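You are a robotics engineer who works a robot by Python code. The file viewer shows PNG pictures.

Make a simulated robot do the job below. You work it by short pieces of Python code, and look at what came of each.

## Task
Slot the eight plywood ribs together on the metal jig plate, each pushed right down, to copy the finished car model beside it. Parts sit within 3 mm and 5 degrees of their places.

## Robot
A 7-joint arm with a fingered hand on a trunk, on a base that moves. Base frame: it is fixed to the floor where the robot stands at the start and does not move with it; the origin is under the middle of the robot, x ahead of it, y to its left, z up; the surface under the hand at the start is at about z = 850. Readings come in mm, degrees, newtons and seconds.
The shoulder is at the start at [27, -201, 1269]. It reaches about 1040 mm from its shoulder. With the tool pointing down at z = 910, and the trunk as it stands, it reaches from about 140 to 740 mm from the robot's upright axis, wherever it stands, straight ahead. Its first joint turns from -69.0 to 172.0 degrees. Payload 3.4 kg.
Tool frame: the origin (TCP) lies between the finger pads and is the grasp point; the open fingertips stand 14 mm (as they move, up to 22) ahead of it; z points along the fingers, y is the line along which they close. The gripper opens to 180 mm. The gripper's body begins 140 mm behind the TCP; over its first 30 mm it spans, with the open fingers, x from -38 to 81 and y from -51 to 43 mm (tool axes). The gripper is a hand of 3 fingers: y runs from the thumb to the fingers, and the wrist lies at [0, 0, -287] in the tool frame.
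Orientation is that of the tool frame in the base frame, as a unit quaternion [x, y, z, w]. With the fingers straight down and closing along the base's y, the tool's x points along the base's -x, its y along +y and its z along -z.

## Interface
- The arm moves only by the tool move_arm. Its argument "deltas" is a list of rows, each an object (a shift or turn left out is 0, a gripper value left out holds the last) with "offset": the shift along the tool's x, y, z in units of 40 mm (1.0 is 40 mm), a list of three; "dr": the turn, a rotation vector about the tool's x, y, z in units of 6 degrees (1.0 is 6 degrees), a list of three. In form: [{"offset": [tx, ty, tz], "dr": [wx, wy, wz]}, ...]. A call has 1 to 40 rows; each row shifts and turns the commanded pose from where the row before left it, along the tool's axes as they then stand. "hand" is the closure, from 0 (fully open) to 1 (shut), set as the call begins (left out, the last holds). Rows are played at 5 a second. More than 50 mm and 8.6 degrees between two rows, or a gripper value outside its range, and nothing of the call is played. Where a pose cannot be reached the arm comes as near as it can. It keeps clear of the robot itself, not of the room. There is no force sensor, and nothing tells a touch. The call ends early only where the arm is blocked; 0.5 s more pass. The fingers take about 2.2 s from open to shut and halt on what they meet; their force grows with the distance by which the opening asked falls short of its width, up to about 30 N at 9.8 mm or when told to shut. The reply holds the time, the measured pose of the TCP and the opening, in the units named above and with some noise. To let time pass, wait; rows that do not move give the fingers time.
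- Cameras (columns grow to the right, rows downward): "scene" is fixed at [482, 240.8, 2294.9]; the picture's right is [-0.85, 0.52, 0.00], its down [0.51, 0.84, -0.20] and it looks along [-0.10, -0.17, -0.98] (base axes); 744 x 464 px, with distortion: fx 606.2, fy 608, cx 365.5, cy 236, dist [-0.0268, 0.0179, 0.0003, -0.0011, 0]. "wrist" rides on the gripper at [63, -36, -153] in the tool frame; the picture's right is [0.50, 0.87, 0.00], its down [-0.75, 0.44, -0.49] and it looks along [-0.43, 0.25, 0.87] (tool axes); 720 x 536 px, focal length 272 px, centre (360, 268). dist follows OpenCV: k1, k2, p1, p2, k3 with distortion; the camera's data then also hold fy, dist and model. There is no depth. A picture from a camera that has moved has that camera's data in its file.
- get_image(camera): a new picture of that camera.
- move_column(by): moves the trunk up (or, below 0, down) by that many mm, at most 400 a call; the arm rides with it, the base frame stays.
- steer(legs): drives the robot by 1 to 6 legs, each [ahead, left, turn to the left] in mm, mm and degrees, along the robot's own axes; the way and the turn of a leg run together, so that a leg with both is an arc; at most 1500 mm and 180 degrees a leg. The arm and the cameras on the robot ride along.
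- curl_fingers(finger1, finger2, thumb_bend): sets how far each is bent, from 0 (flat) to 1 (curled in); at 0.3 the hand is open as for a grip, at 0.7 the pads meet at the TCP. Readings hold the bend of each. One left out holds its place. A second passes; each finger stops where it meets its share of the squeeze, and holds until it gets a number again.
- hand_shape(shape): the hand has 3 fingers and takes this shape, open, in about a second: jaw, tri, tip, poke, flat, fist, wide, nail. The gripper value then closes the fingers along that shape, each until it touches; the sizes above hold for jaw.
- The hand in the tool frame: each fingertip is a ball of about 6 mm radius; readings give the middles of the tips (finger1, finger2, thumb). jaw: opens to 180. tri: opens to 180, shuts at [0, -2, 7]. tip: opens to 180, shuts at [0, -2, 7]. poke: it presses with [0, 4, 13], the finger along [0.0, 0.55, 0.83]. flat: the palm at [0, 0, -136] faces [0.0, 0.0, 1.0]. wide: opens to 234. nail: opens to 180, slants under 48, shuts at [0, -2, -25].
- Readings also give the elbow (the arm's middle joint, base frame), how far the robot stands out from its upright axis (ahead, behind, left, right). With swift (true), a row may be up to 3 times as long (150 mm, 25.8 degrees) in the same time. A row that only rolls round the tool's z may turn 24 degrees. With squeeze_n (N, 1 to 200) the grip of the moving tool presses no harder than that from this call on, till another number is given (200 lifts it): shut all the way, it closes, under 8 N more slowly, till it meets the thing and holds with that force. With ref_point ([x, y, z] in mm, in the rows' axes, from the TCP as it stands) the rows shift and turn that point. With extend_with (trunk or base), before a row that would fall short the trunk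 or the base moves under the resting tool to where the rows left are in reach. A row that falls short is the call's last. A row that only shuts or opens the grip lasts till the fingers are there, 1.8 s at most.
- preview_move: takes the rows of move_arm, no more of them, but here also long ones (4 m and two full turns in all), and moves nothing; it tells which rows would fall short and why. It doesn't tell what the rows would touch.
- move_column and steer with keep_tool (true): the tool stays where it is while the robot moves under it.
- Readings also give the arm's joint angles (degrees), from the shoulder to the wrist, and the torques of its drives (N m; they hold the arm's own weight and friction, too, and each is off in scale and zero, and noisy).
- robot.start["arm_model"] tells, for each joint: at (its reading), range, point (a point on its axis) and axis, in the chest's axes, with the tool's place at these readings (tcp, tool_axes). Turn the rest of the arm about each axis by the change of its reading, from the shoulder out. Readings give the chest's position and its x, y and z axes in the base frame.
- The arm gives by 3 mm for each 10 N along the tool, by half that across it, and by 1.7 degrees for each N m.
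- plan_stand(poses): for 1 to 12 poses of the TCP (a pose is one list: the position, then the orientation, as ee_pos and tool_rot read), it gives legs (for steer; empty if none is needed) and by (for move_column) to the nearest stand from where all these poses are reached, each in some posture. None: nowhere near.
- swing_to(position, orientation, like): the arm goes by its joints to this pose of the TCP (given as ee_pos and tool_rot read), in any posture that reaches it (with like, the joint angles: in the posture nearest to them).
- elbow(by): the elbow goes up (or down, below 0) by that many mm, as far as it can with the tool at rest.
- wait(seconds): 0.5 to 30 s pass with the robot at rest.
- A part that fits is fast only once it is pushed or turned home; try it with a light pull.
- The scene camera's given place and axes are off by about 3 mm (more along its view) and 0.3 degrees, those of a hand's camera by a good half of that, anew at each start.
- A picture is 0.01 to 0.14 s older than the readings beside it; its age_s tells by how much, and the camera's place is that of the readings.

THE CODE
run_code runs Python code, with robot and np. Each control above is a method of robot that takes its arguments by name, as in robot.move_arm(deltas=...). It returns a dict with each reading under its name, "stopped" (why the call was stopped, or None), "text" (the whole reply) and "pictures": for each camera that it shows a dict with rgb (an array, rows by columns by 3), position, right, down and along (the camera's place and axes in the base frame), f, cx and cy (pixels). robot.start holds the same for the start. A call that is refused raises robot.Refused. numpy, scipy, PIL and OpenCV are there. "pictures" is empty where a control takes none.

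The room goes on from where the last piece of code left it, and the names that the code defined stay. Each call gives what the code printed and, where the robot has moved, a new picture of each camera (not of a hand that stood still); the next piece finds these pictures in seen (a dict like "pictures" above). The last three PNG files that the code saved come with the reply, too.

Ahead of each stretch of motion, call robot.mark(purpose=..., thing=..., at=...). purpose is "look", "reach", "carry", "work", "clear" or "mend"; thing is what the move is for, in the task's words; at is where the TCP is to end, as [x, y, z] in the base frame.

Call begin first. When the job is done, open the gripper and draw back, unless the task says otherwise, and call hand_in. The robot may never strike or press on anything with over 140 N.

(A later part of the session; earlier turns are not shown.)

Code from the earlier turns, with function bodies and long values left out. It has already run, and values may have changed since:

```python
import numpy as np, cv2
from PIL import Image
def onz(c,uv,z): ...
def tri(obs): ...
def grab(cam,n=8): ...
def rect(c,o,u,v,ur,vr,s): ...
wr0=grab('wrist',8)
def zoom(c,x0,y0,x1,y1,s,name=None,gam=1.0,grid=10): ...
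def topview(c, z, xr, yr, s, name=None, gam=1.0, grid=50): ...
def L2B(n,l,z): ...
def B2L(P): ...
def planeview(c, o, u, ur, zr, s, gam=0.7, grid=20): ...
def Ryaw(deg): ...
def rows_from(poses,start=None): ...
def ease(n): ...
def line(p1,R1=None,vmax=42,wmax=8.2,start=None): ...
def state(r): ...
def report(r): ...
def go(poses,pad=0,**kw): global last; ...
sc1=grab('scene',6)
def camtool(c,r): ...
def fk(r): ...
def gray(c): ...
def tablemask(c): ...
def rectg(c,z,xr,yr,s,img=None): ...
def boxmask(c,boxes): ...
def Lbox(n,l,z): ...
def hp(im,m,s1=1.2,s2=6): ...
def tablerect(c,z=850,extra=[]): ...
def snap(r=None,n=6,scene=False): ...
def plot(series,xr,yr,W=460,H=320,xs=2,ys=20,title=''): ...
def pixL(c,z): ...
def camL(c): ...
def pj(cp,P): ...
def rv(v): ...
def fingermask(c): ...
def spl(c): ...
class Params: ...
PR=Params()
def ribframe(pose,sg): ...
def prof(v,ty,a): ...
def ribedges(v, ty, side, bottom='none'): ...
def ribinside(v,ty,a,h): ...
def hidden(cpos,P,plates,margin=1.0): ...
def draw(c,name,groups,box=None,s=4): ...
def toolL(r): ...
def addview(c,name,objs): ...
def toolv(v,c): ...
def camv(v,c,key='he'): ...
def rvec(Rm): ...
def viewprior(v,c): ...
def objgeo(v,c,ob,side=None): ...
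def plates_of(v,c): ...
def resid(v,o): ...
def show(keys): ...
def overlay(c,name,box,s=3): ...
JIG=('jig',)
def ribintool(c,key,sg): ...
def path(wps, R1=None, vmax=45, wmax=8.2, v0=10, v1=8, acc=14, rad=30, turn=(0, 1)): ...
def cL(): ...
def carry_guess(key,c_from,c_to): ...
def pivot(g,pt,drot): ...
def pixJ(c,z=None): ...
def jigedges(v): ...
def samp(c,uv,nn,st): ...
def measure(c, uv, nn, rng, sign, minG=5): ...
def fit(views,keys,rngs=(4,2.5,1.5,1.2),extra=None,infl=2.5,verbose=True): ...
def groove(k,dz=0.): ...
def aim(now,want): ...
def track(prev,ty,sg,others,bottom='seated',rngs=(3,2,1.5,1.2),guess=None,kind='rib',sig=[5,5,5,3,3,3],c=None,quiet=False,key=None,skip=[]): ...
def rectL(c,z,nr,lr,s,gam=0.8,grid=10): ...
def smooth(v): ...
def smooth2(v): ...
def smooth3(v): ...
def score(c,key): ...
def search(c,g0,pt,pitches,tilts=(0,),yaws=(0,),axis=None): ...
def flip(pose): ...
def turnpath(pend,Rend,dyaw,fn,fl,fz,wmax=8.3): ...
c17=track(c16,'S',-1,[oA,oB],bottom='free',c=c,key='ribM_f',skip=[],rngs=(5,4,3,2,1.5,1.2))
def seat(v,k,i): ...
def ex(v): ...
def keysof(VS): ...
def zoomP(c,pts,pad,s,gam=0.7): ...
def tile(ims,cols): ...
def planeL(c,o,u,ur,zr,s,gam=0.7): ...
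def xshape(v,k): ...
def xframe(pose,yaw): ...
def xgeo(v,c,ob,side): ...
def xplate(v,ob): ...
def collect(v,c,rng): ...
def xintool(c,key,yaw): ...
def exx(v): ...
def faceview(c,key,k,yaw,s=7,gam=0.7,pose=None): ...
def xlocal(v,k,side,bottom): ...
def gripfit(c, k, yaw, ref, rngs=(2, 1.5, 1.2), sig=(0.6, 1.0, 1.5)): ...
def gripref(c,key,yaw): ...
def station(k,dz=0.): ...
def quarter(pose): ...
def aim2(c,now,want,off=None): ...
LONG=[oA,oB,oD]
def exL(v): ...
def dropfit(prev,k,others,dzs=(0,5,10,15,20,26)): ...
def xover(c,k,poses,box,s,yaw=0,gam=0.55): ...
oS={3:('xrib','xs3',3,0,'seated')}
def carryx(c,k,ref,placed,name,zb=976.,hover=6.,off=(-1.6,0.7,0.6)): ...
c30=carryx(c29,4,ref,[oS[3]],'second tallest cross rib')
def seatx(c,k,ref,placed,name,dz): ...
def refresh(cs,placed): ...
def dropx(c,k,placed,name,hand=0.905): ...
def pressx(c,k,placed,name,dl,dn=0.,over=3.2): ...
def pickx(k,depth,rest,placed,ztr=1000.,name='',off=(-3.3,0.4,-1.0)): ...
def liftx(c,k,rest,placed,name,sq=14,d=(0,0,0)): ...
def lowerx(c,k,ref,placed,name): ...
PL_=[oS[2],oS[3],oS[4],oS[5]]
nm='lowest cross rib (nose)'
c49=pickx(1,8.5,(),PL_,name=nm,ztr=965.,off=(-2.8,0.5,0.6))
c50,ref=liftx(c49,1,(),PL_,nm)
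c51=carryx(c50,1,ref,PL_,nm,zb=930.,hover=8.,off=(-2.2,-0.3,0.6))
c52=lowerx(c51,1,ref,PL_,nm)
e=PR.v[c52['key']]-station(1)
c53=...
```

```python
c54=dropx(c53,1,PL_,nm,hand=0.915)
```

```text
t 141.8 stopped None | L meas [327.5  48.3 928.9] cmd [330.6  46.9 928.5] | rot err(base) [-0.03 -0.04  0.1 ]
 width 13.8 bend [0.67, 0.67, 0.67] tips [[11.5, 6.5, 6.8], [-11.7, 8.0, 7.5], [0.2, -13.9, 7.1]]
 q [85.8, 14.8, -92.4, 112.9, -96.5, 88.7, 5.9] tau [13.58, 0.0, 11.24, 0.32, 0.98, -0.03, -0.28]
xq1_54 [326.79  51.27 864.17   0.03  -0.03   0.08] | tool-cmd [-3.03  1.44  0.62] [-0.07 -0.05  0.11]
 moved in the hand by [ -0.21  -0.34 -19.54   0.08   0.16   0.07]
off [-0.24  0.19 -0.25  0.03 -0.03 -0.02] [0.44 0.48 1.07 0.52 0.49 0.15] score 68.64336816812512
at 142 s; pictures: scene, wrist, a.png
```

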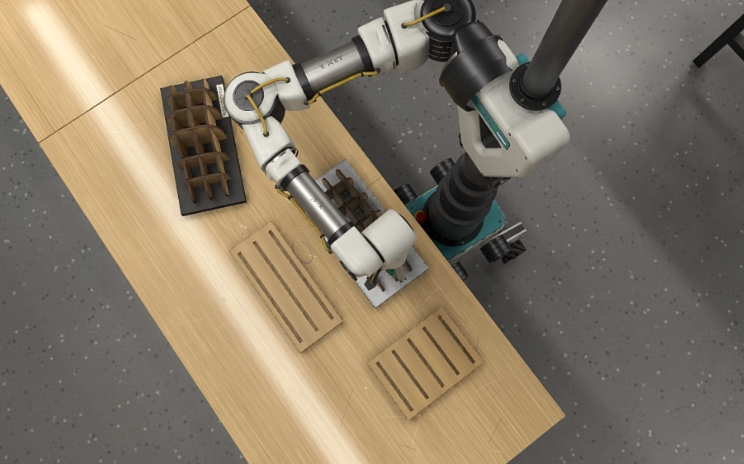

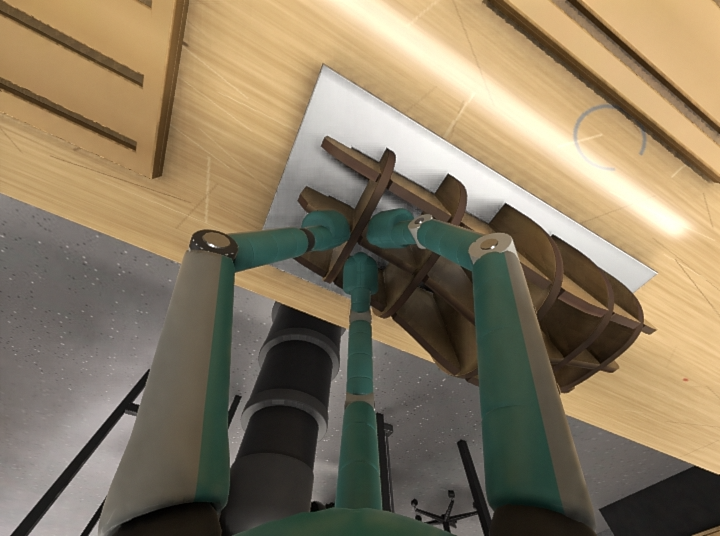

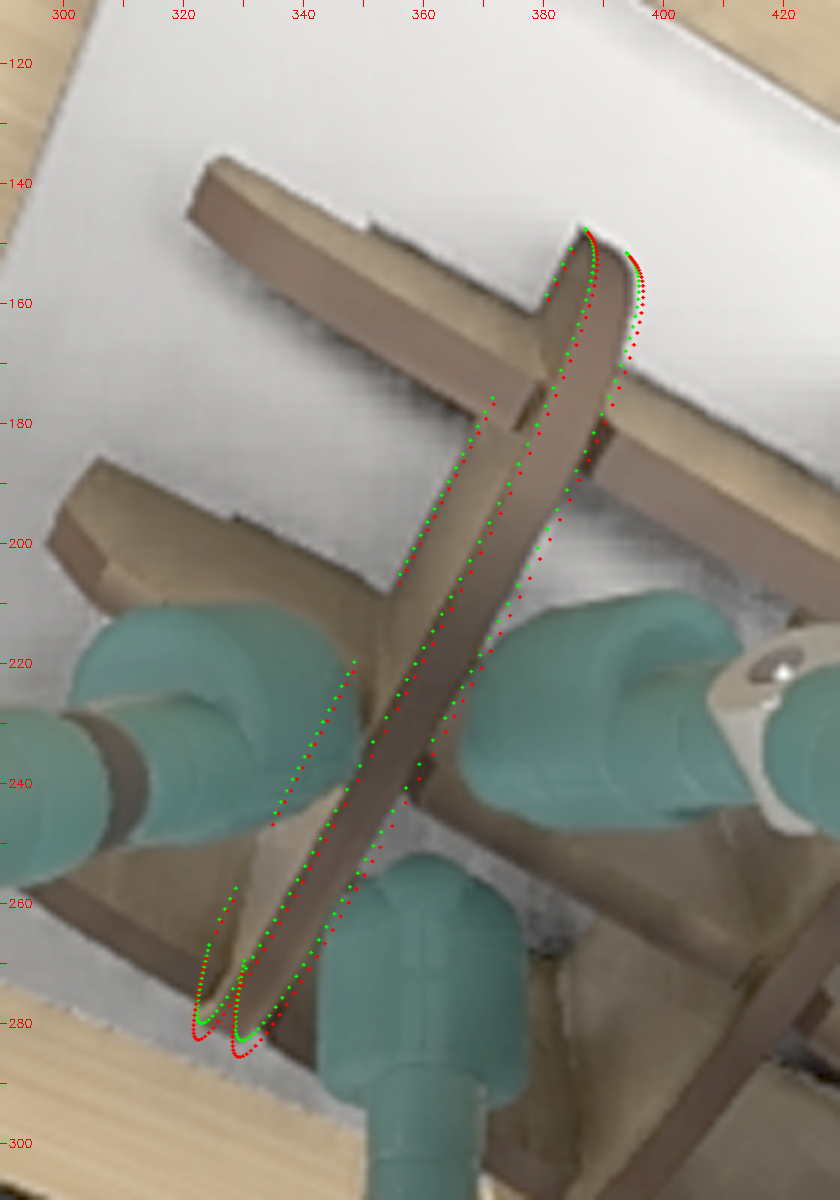

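```python
c55=pressx(c54,1,PL_,nm,4.5,0.)
PL_=[oS[k] for k in (1,2,3,4,5)]
p0=cL(); tgt=L2B(480.,-70.,1100.)
ps=path([L2B(p0[0],p0[1],1030.),tgt],v0=13,v1=5,acc=10,rad=[45],vmax=45)
print([B2L(q).round().astype(int).tolist() for q,_ in ps]); pv=robot.preview_move(deltas=rows_from(ps))['text']; print(pv)
if 'every row' in pv:
    robot.mark(purpose='clear',thing='finished car on the jig',at=[float(v) for v in tgt])
    r=go(ps,pad=2,hand=0.0,squeeze_n=200)
    cF=snap(); addview(cF,'vF',[JIG]+LONG+PL_)
    fit([cF],['vF'],(4,3,2,1.5)); scF=grab('scene',8)
    overlay(cF,'a.png',(200,130,560,430),4)
```

```text
t 143.1 stopped None | L meas [327.4  51.1 927.7] cmd [330.6  51.4 921.7] | rot err(base) [-0.03 -0.04  0.1 ]
 width 0.5 bend [0.7, 0.7, 0.74] tips [[6.6, 2.6, 7.3], [-4.8, 3.2, 7.0], [0.0, 1.2, 4.4]]
 q [85.6, 14.3, -92.5, 112.3, -96.6, 88.7, 5.8] tau [10.97, -1.18, 6.46, -0.98, -0.67, -1.01, -0.32]
xq1_55 [326.84  51.19 863.75  -0.2   -0.01   0.05] | tool-cmd [-3.09 -0.51  5.99] [-0.08 -0.05  0.08]
 moved in the hand by [ 0.12 -2.61  0.96 -0.21  0.01  0.01]
off [-0.19  0.11 -0.67 -0.2  -0.01 -0.05] [0.44 0.54 1.   0.61 0.49 0.17]
[[331, 51, 939], [331, 51, 965], [332, 50, 1000], [353, 33, 1032], [382, 10, 1053], [413, -15, 1069], [440, -37, 1081], [460, -54, 1091], [473, -64, 1097], [480, -70, 1100]]
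every row is in reach
fingertips at the last pose, as now bent (base frame): [[488.0, -32.0, 1094.0], [477.0, -32.0, 1094.0], [482.0, -30.0, 1097.0]]
t 145.7 stopped None | L meas [ 479.3  -67.4 1101.1] cmd [ 480.  -70. 1100.] | rot err(base) [ 0.08 -0.04  0.1 ]
 width 179.7 bend [0.3, 0.3, 0.3] tips [[82.8, 48.0, 7.1], [-83.5, 47.8, 8.0], [0.2, -96.2, 6.7]]
 q [97.5, 28.7, -80.2, 94.9, -83.5, 102.3, -25.0] tau [16.06, -0.2, 11.39, -1.63, 0.86, 0.08, -0.32]
vF ('jig',) gro:45/0.21 jout:64/0.16
vF ('rib', 'ribA') end:3/0.00 mouth:20/0.45 sh:3/0.08 topf:69/0.13 topn:39/0.18 wall:2/0.88
vF ('rib', 'ribB') end:6/0.07 mouth:20/0.18 sh:3/0.16 topf:49/0.42 topn:68/0.20 wall:3/0.51
vF ('rib', 'ribD') end:6/0.11 mouth:19/0.30 sh:6/0.13 topf:48/0.21 topn:69/0.05 wall:12/0.68
vF ('xrib', 'xs1') topf:45/0.34 topn:50/0.17 wall:17/0.21
vF ('xrib', 'xs2') topf:45/0.25 topn:50/0.34 wall:13/0.18
vF ('xrib', 'xs3') topf:52/0.11 topn:57/0.28
vF ('xrib', 'xs4') topf:42/0.19 topn:44/0.08
vF ('xrib', 'xs5') topf:55/0.25 topn:49/0.27 wall:5/0.12
at 146 s; pictures: scene, wrist, a.png
```

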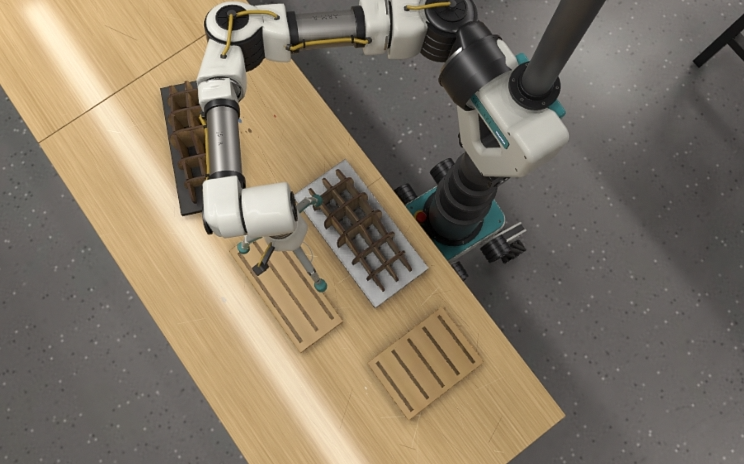

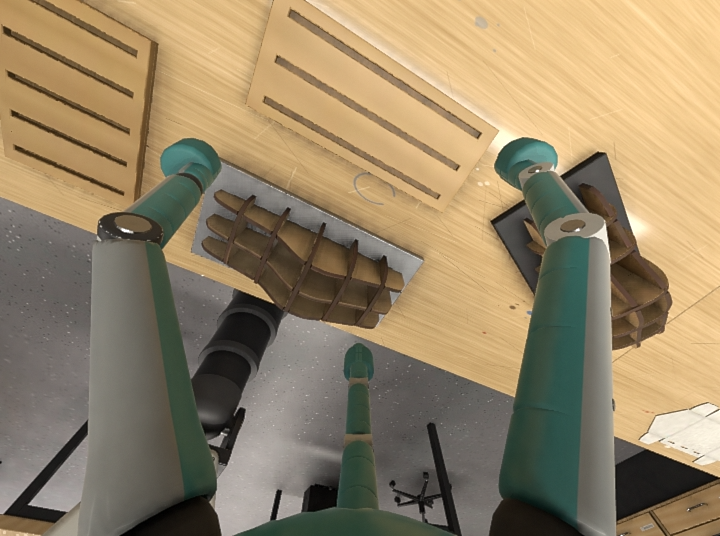

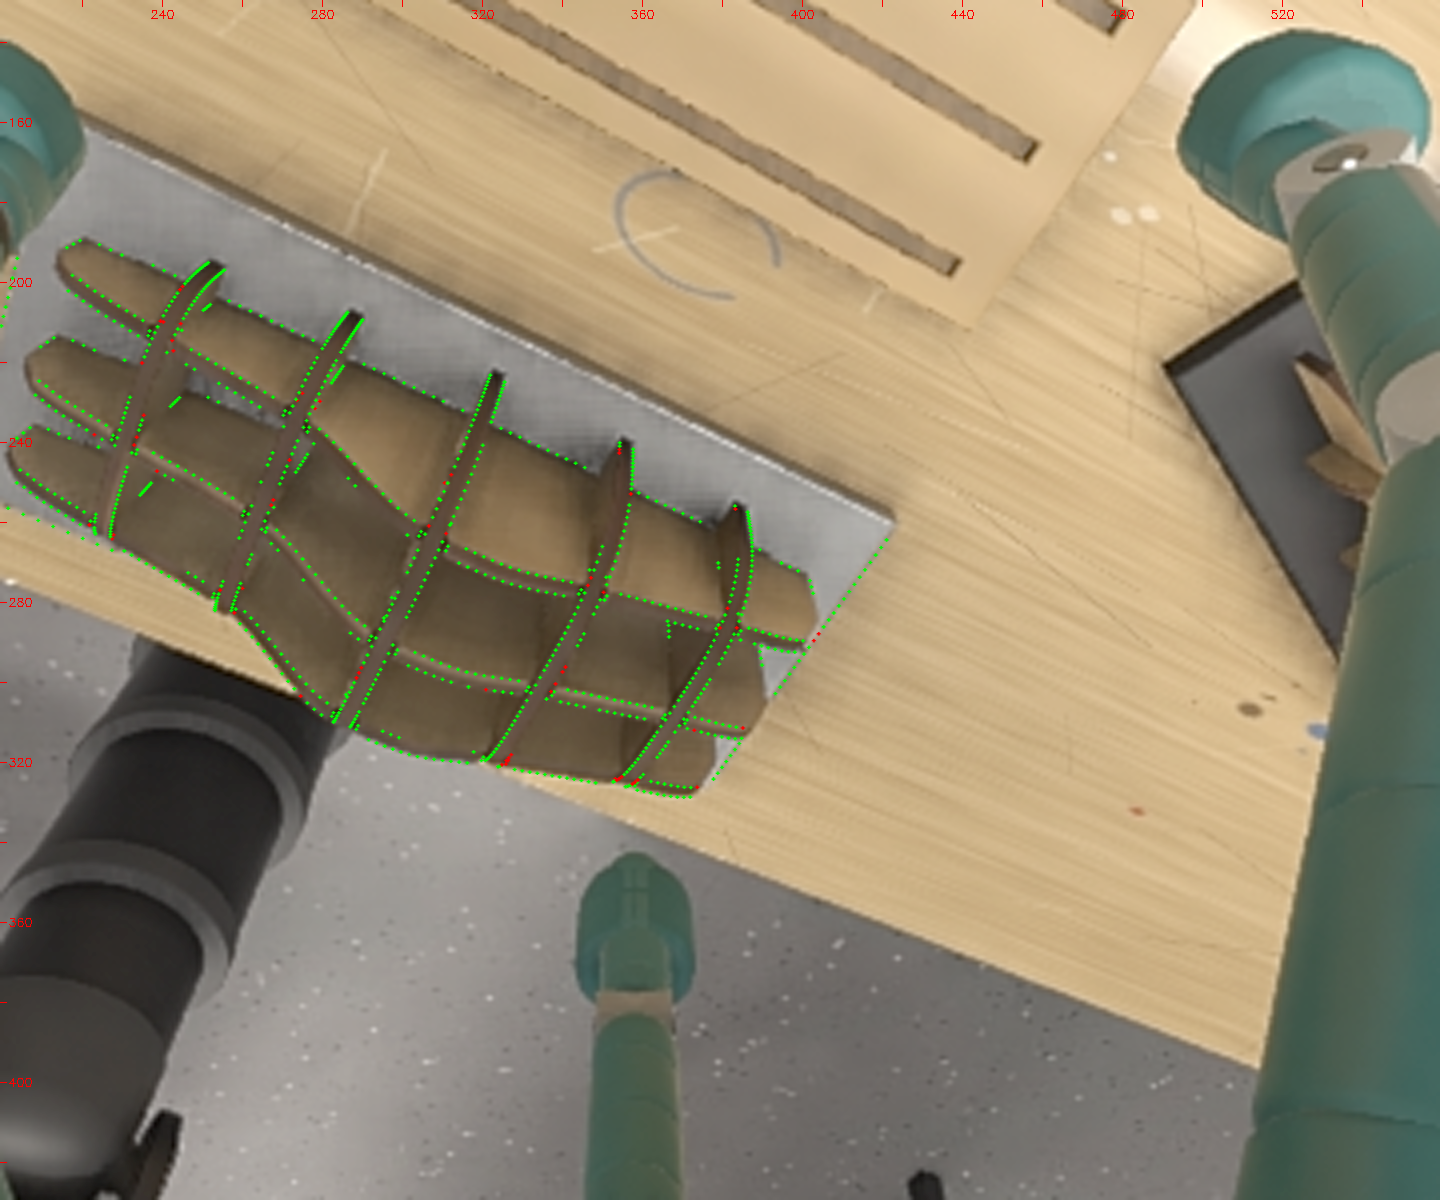

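```python
ks=['ribA','ribB','ribD']+[o[1] for o in PL_]
for k in ks: PR.s[k][:]=[3,3,3,2,2,2]
for c in (c51,c54):
    c['objs']=[JIG]+LONG+[o for o in PL_ if not (c is c51 and o[2]==1)]+([c['objs'][1]] if c is c51 else [])
fit([cF,c51,c54],ks+[c['name'] for c in (cF,c51,c54)],(2,1.5,1.2),verbose=False)
for k,i in (('ribA',-1),('ribB',0),('ribD',1)): print(k,(PR.v[k]-groove(i)).round(1),'sd',fit.sd[k].round(1))
for o in PL_: print(o[1],(PR.v[o[1]]-station(o[2])).round(1),'sd',fit.sd[o[1]].round(1))
# the same layout laid on the model's plate
A,B_,C=onz(wr0,[(147,120),(94,196.5),(20,3)],864.)
u=(A-C)/np.linalg.norm(A-C); w=np.array([u[1],-u[0],0]); cen=B2L(A-170*u+80*w); yaw=np.degrees(np.arctan2(*(B2L(w)[[1,0]])))
PR.add('mod',[cen[0],cen[1],864.4,yaw],[5,5,3,2])
def modpts(c):
    v=PR.v; cp=camv(v,c); m=v['mod']; Q=rv([0,0,m[3]]); out=[]
    for i,ty in ((-1,'S'),(0,'C'),(1,'S')):
        o,Rm=ribframe(np.r_[m[:3]+Q@[40*i,0,0],0,0,m[3]],-1); P,T,tag=ribedges(v,ty,1); out.append(P[np.isin(tag,['topn','topf'])]@Rm.T+o)
    for k in range(1,6):
        o,Rm=xframe(np.r_[m[:3]+Q@[0,-v['st'][k-1],0],0,0,m[3]],0); P,T,tag=xlocal(v,k,1,'seated'); out.append(P[np.isin(tag,['topn','topf'])][::2]@Rm.T+o)
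    return pj(cp,np.vstack(out))
Image.fromarray(tile([draw(c30,None,[(modpts(c30),(0,255,0))],(560,30,720,320),4),draw(c17,None,[(modpts(c17),(0,255,0))],(220,370,450,530),4)],2)).save('a.png')
Image.fromarray(tile([topview(sc1,862,(200,660),(-240,440),1.1,None,0.8),topview(scF,862,(200,660),(-240,440),1.1,None,0.8)],2)).save('b.png')
zoom(cF,185,150,430,340,6,'c.png',0.55);
```

```text
ribA [ 0.7  0.1  0.1 -0.1 -0.3  0.2] sd [0.7 0.5 0.6 0.4 0.4 0.4]
ribB [ 0.6  0.1 -0.2 -0.  -0.7  0.1] sd [0.5 0.3 0.4 0.2 0.5 0.1]
ribD [ 0.2  0.1 -0.2  0.1 -0.2  0. ] sd [0.2 0.2 0.3 0.1 0.2 0.1]
xs1 [ 0.1  0.2  0.5  0.  -1.   0.1] sd [0.3 0.3 0.6 0.4 1.1 0.1]
xs2 [-0.  -0.1  0.5 -0.1 -0.9 -0.2] sd [0.3 0.5 0.4 0.5 0.9 0.3]
xs3 [ 0.1  0.1  0.5 -0.   0.1 -0. ] sd [0.7 0.5 0.3 0.3 0.9 0.2]
xs4 [ 0.1  0.2 -0.1  0.4 -0.1 -0. ] sd [0.9 0.7 0.4 0.5 1.1 0.4]
xs5 [-0.4  0.3 -0.4  0.8  0.1 -0.3] sd [0.4 0.8 0.4 0.6 0.5 0.5]
at 146 s; pictures: a.png, b.png, c.png
```

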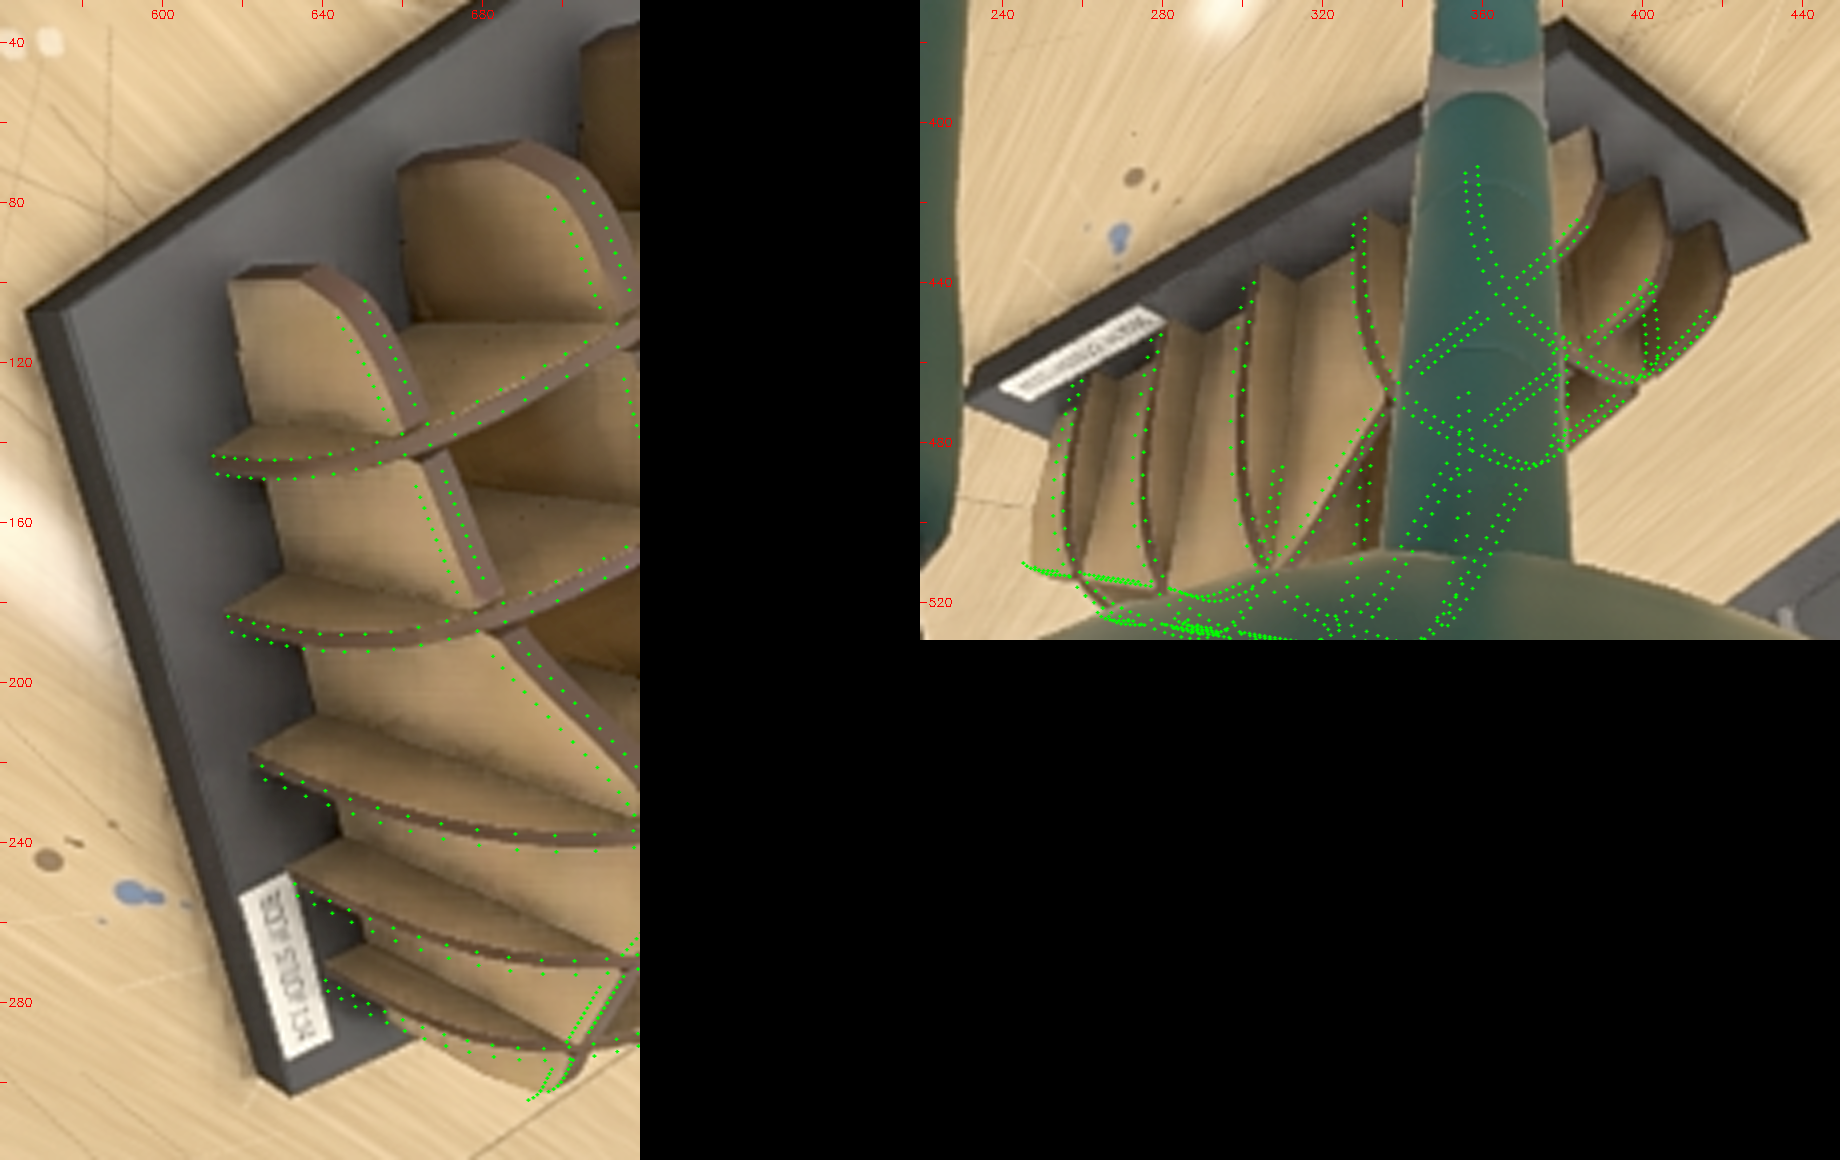

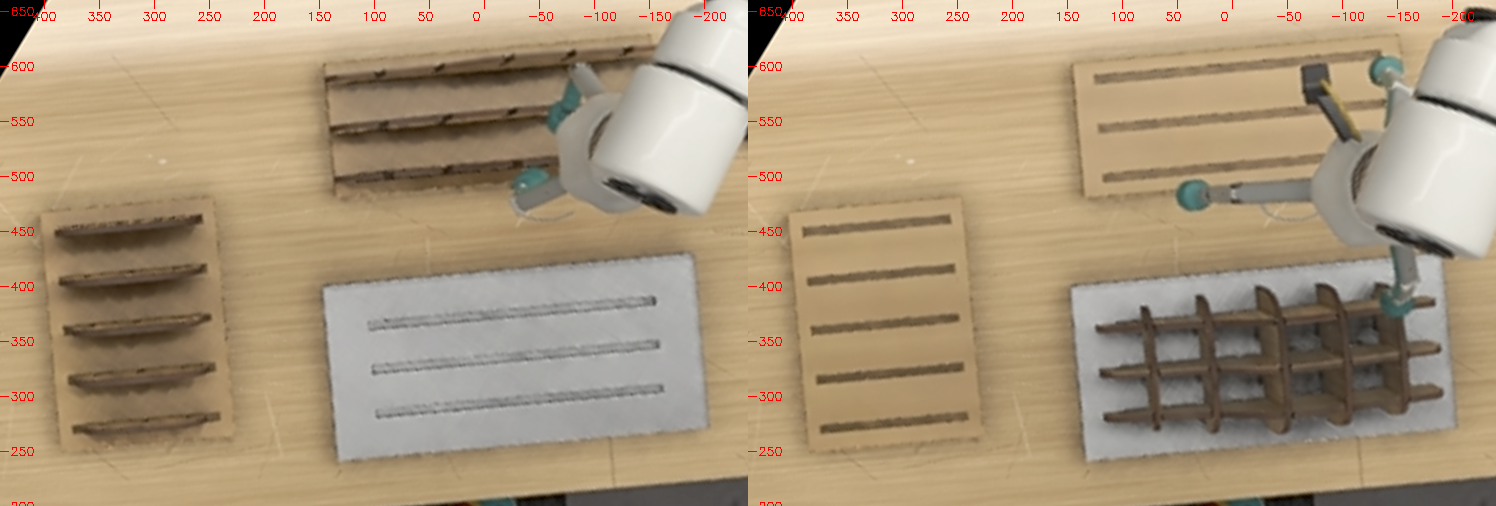

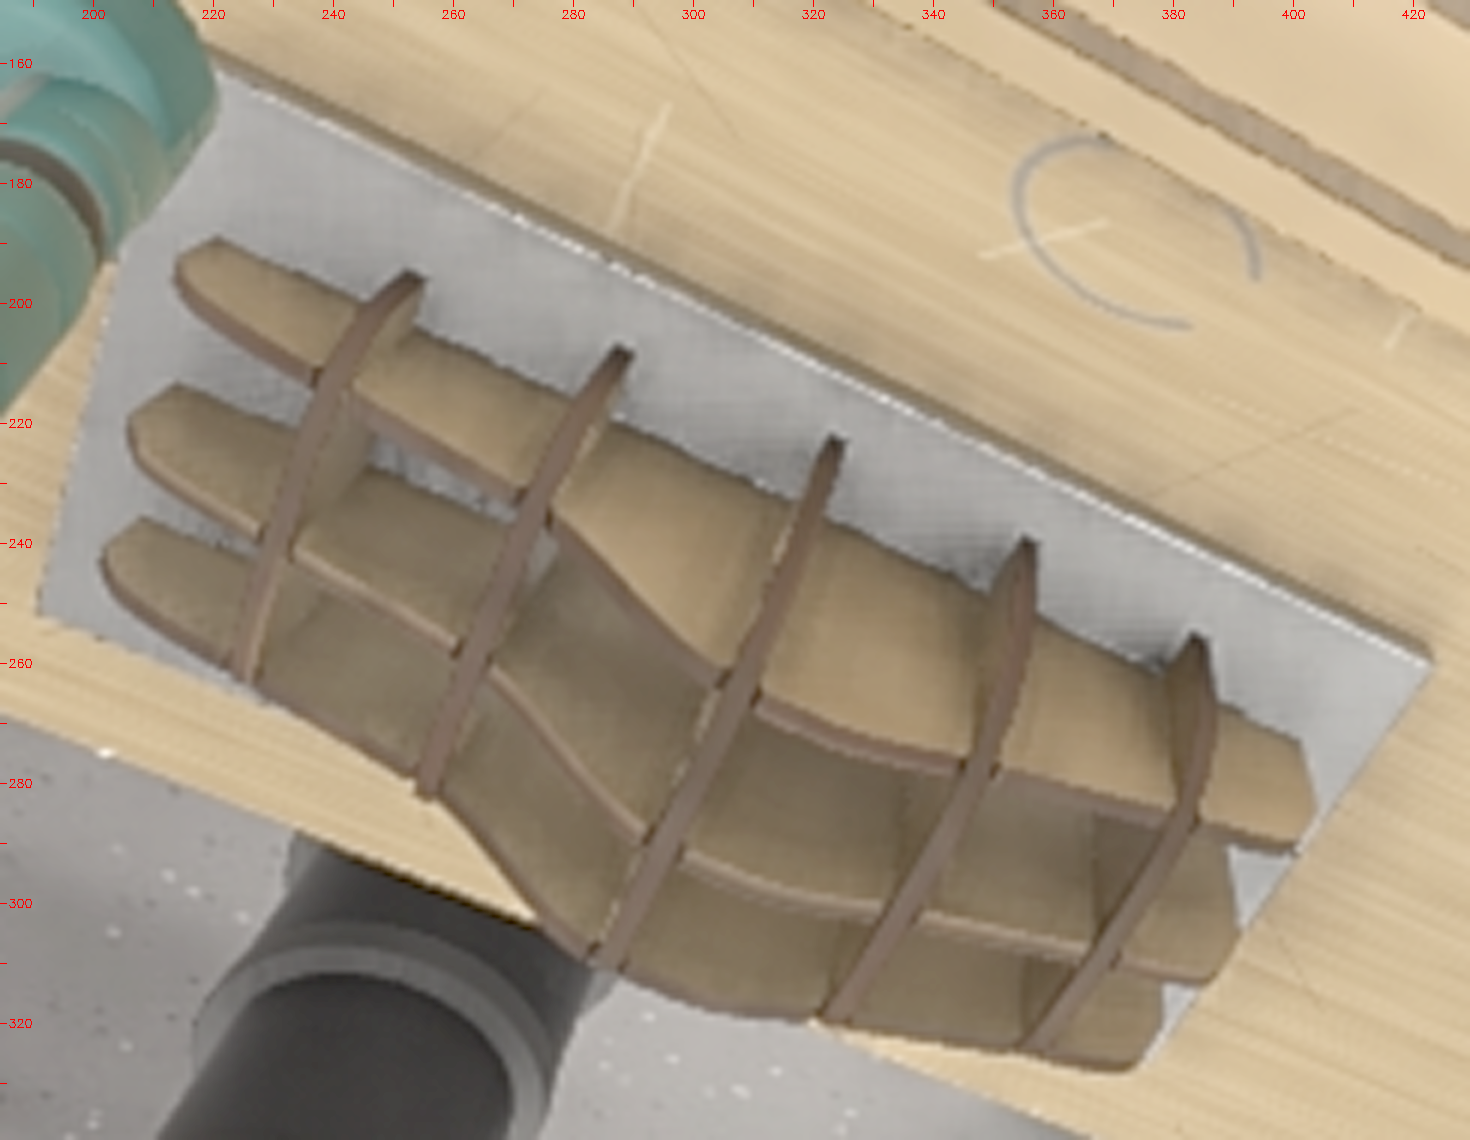

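Request:
hand_in()

```text
Handed in.
```

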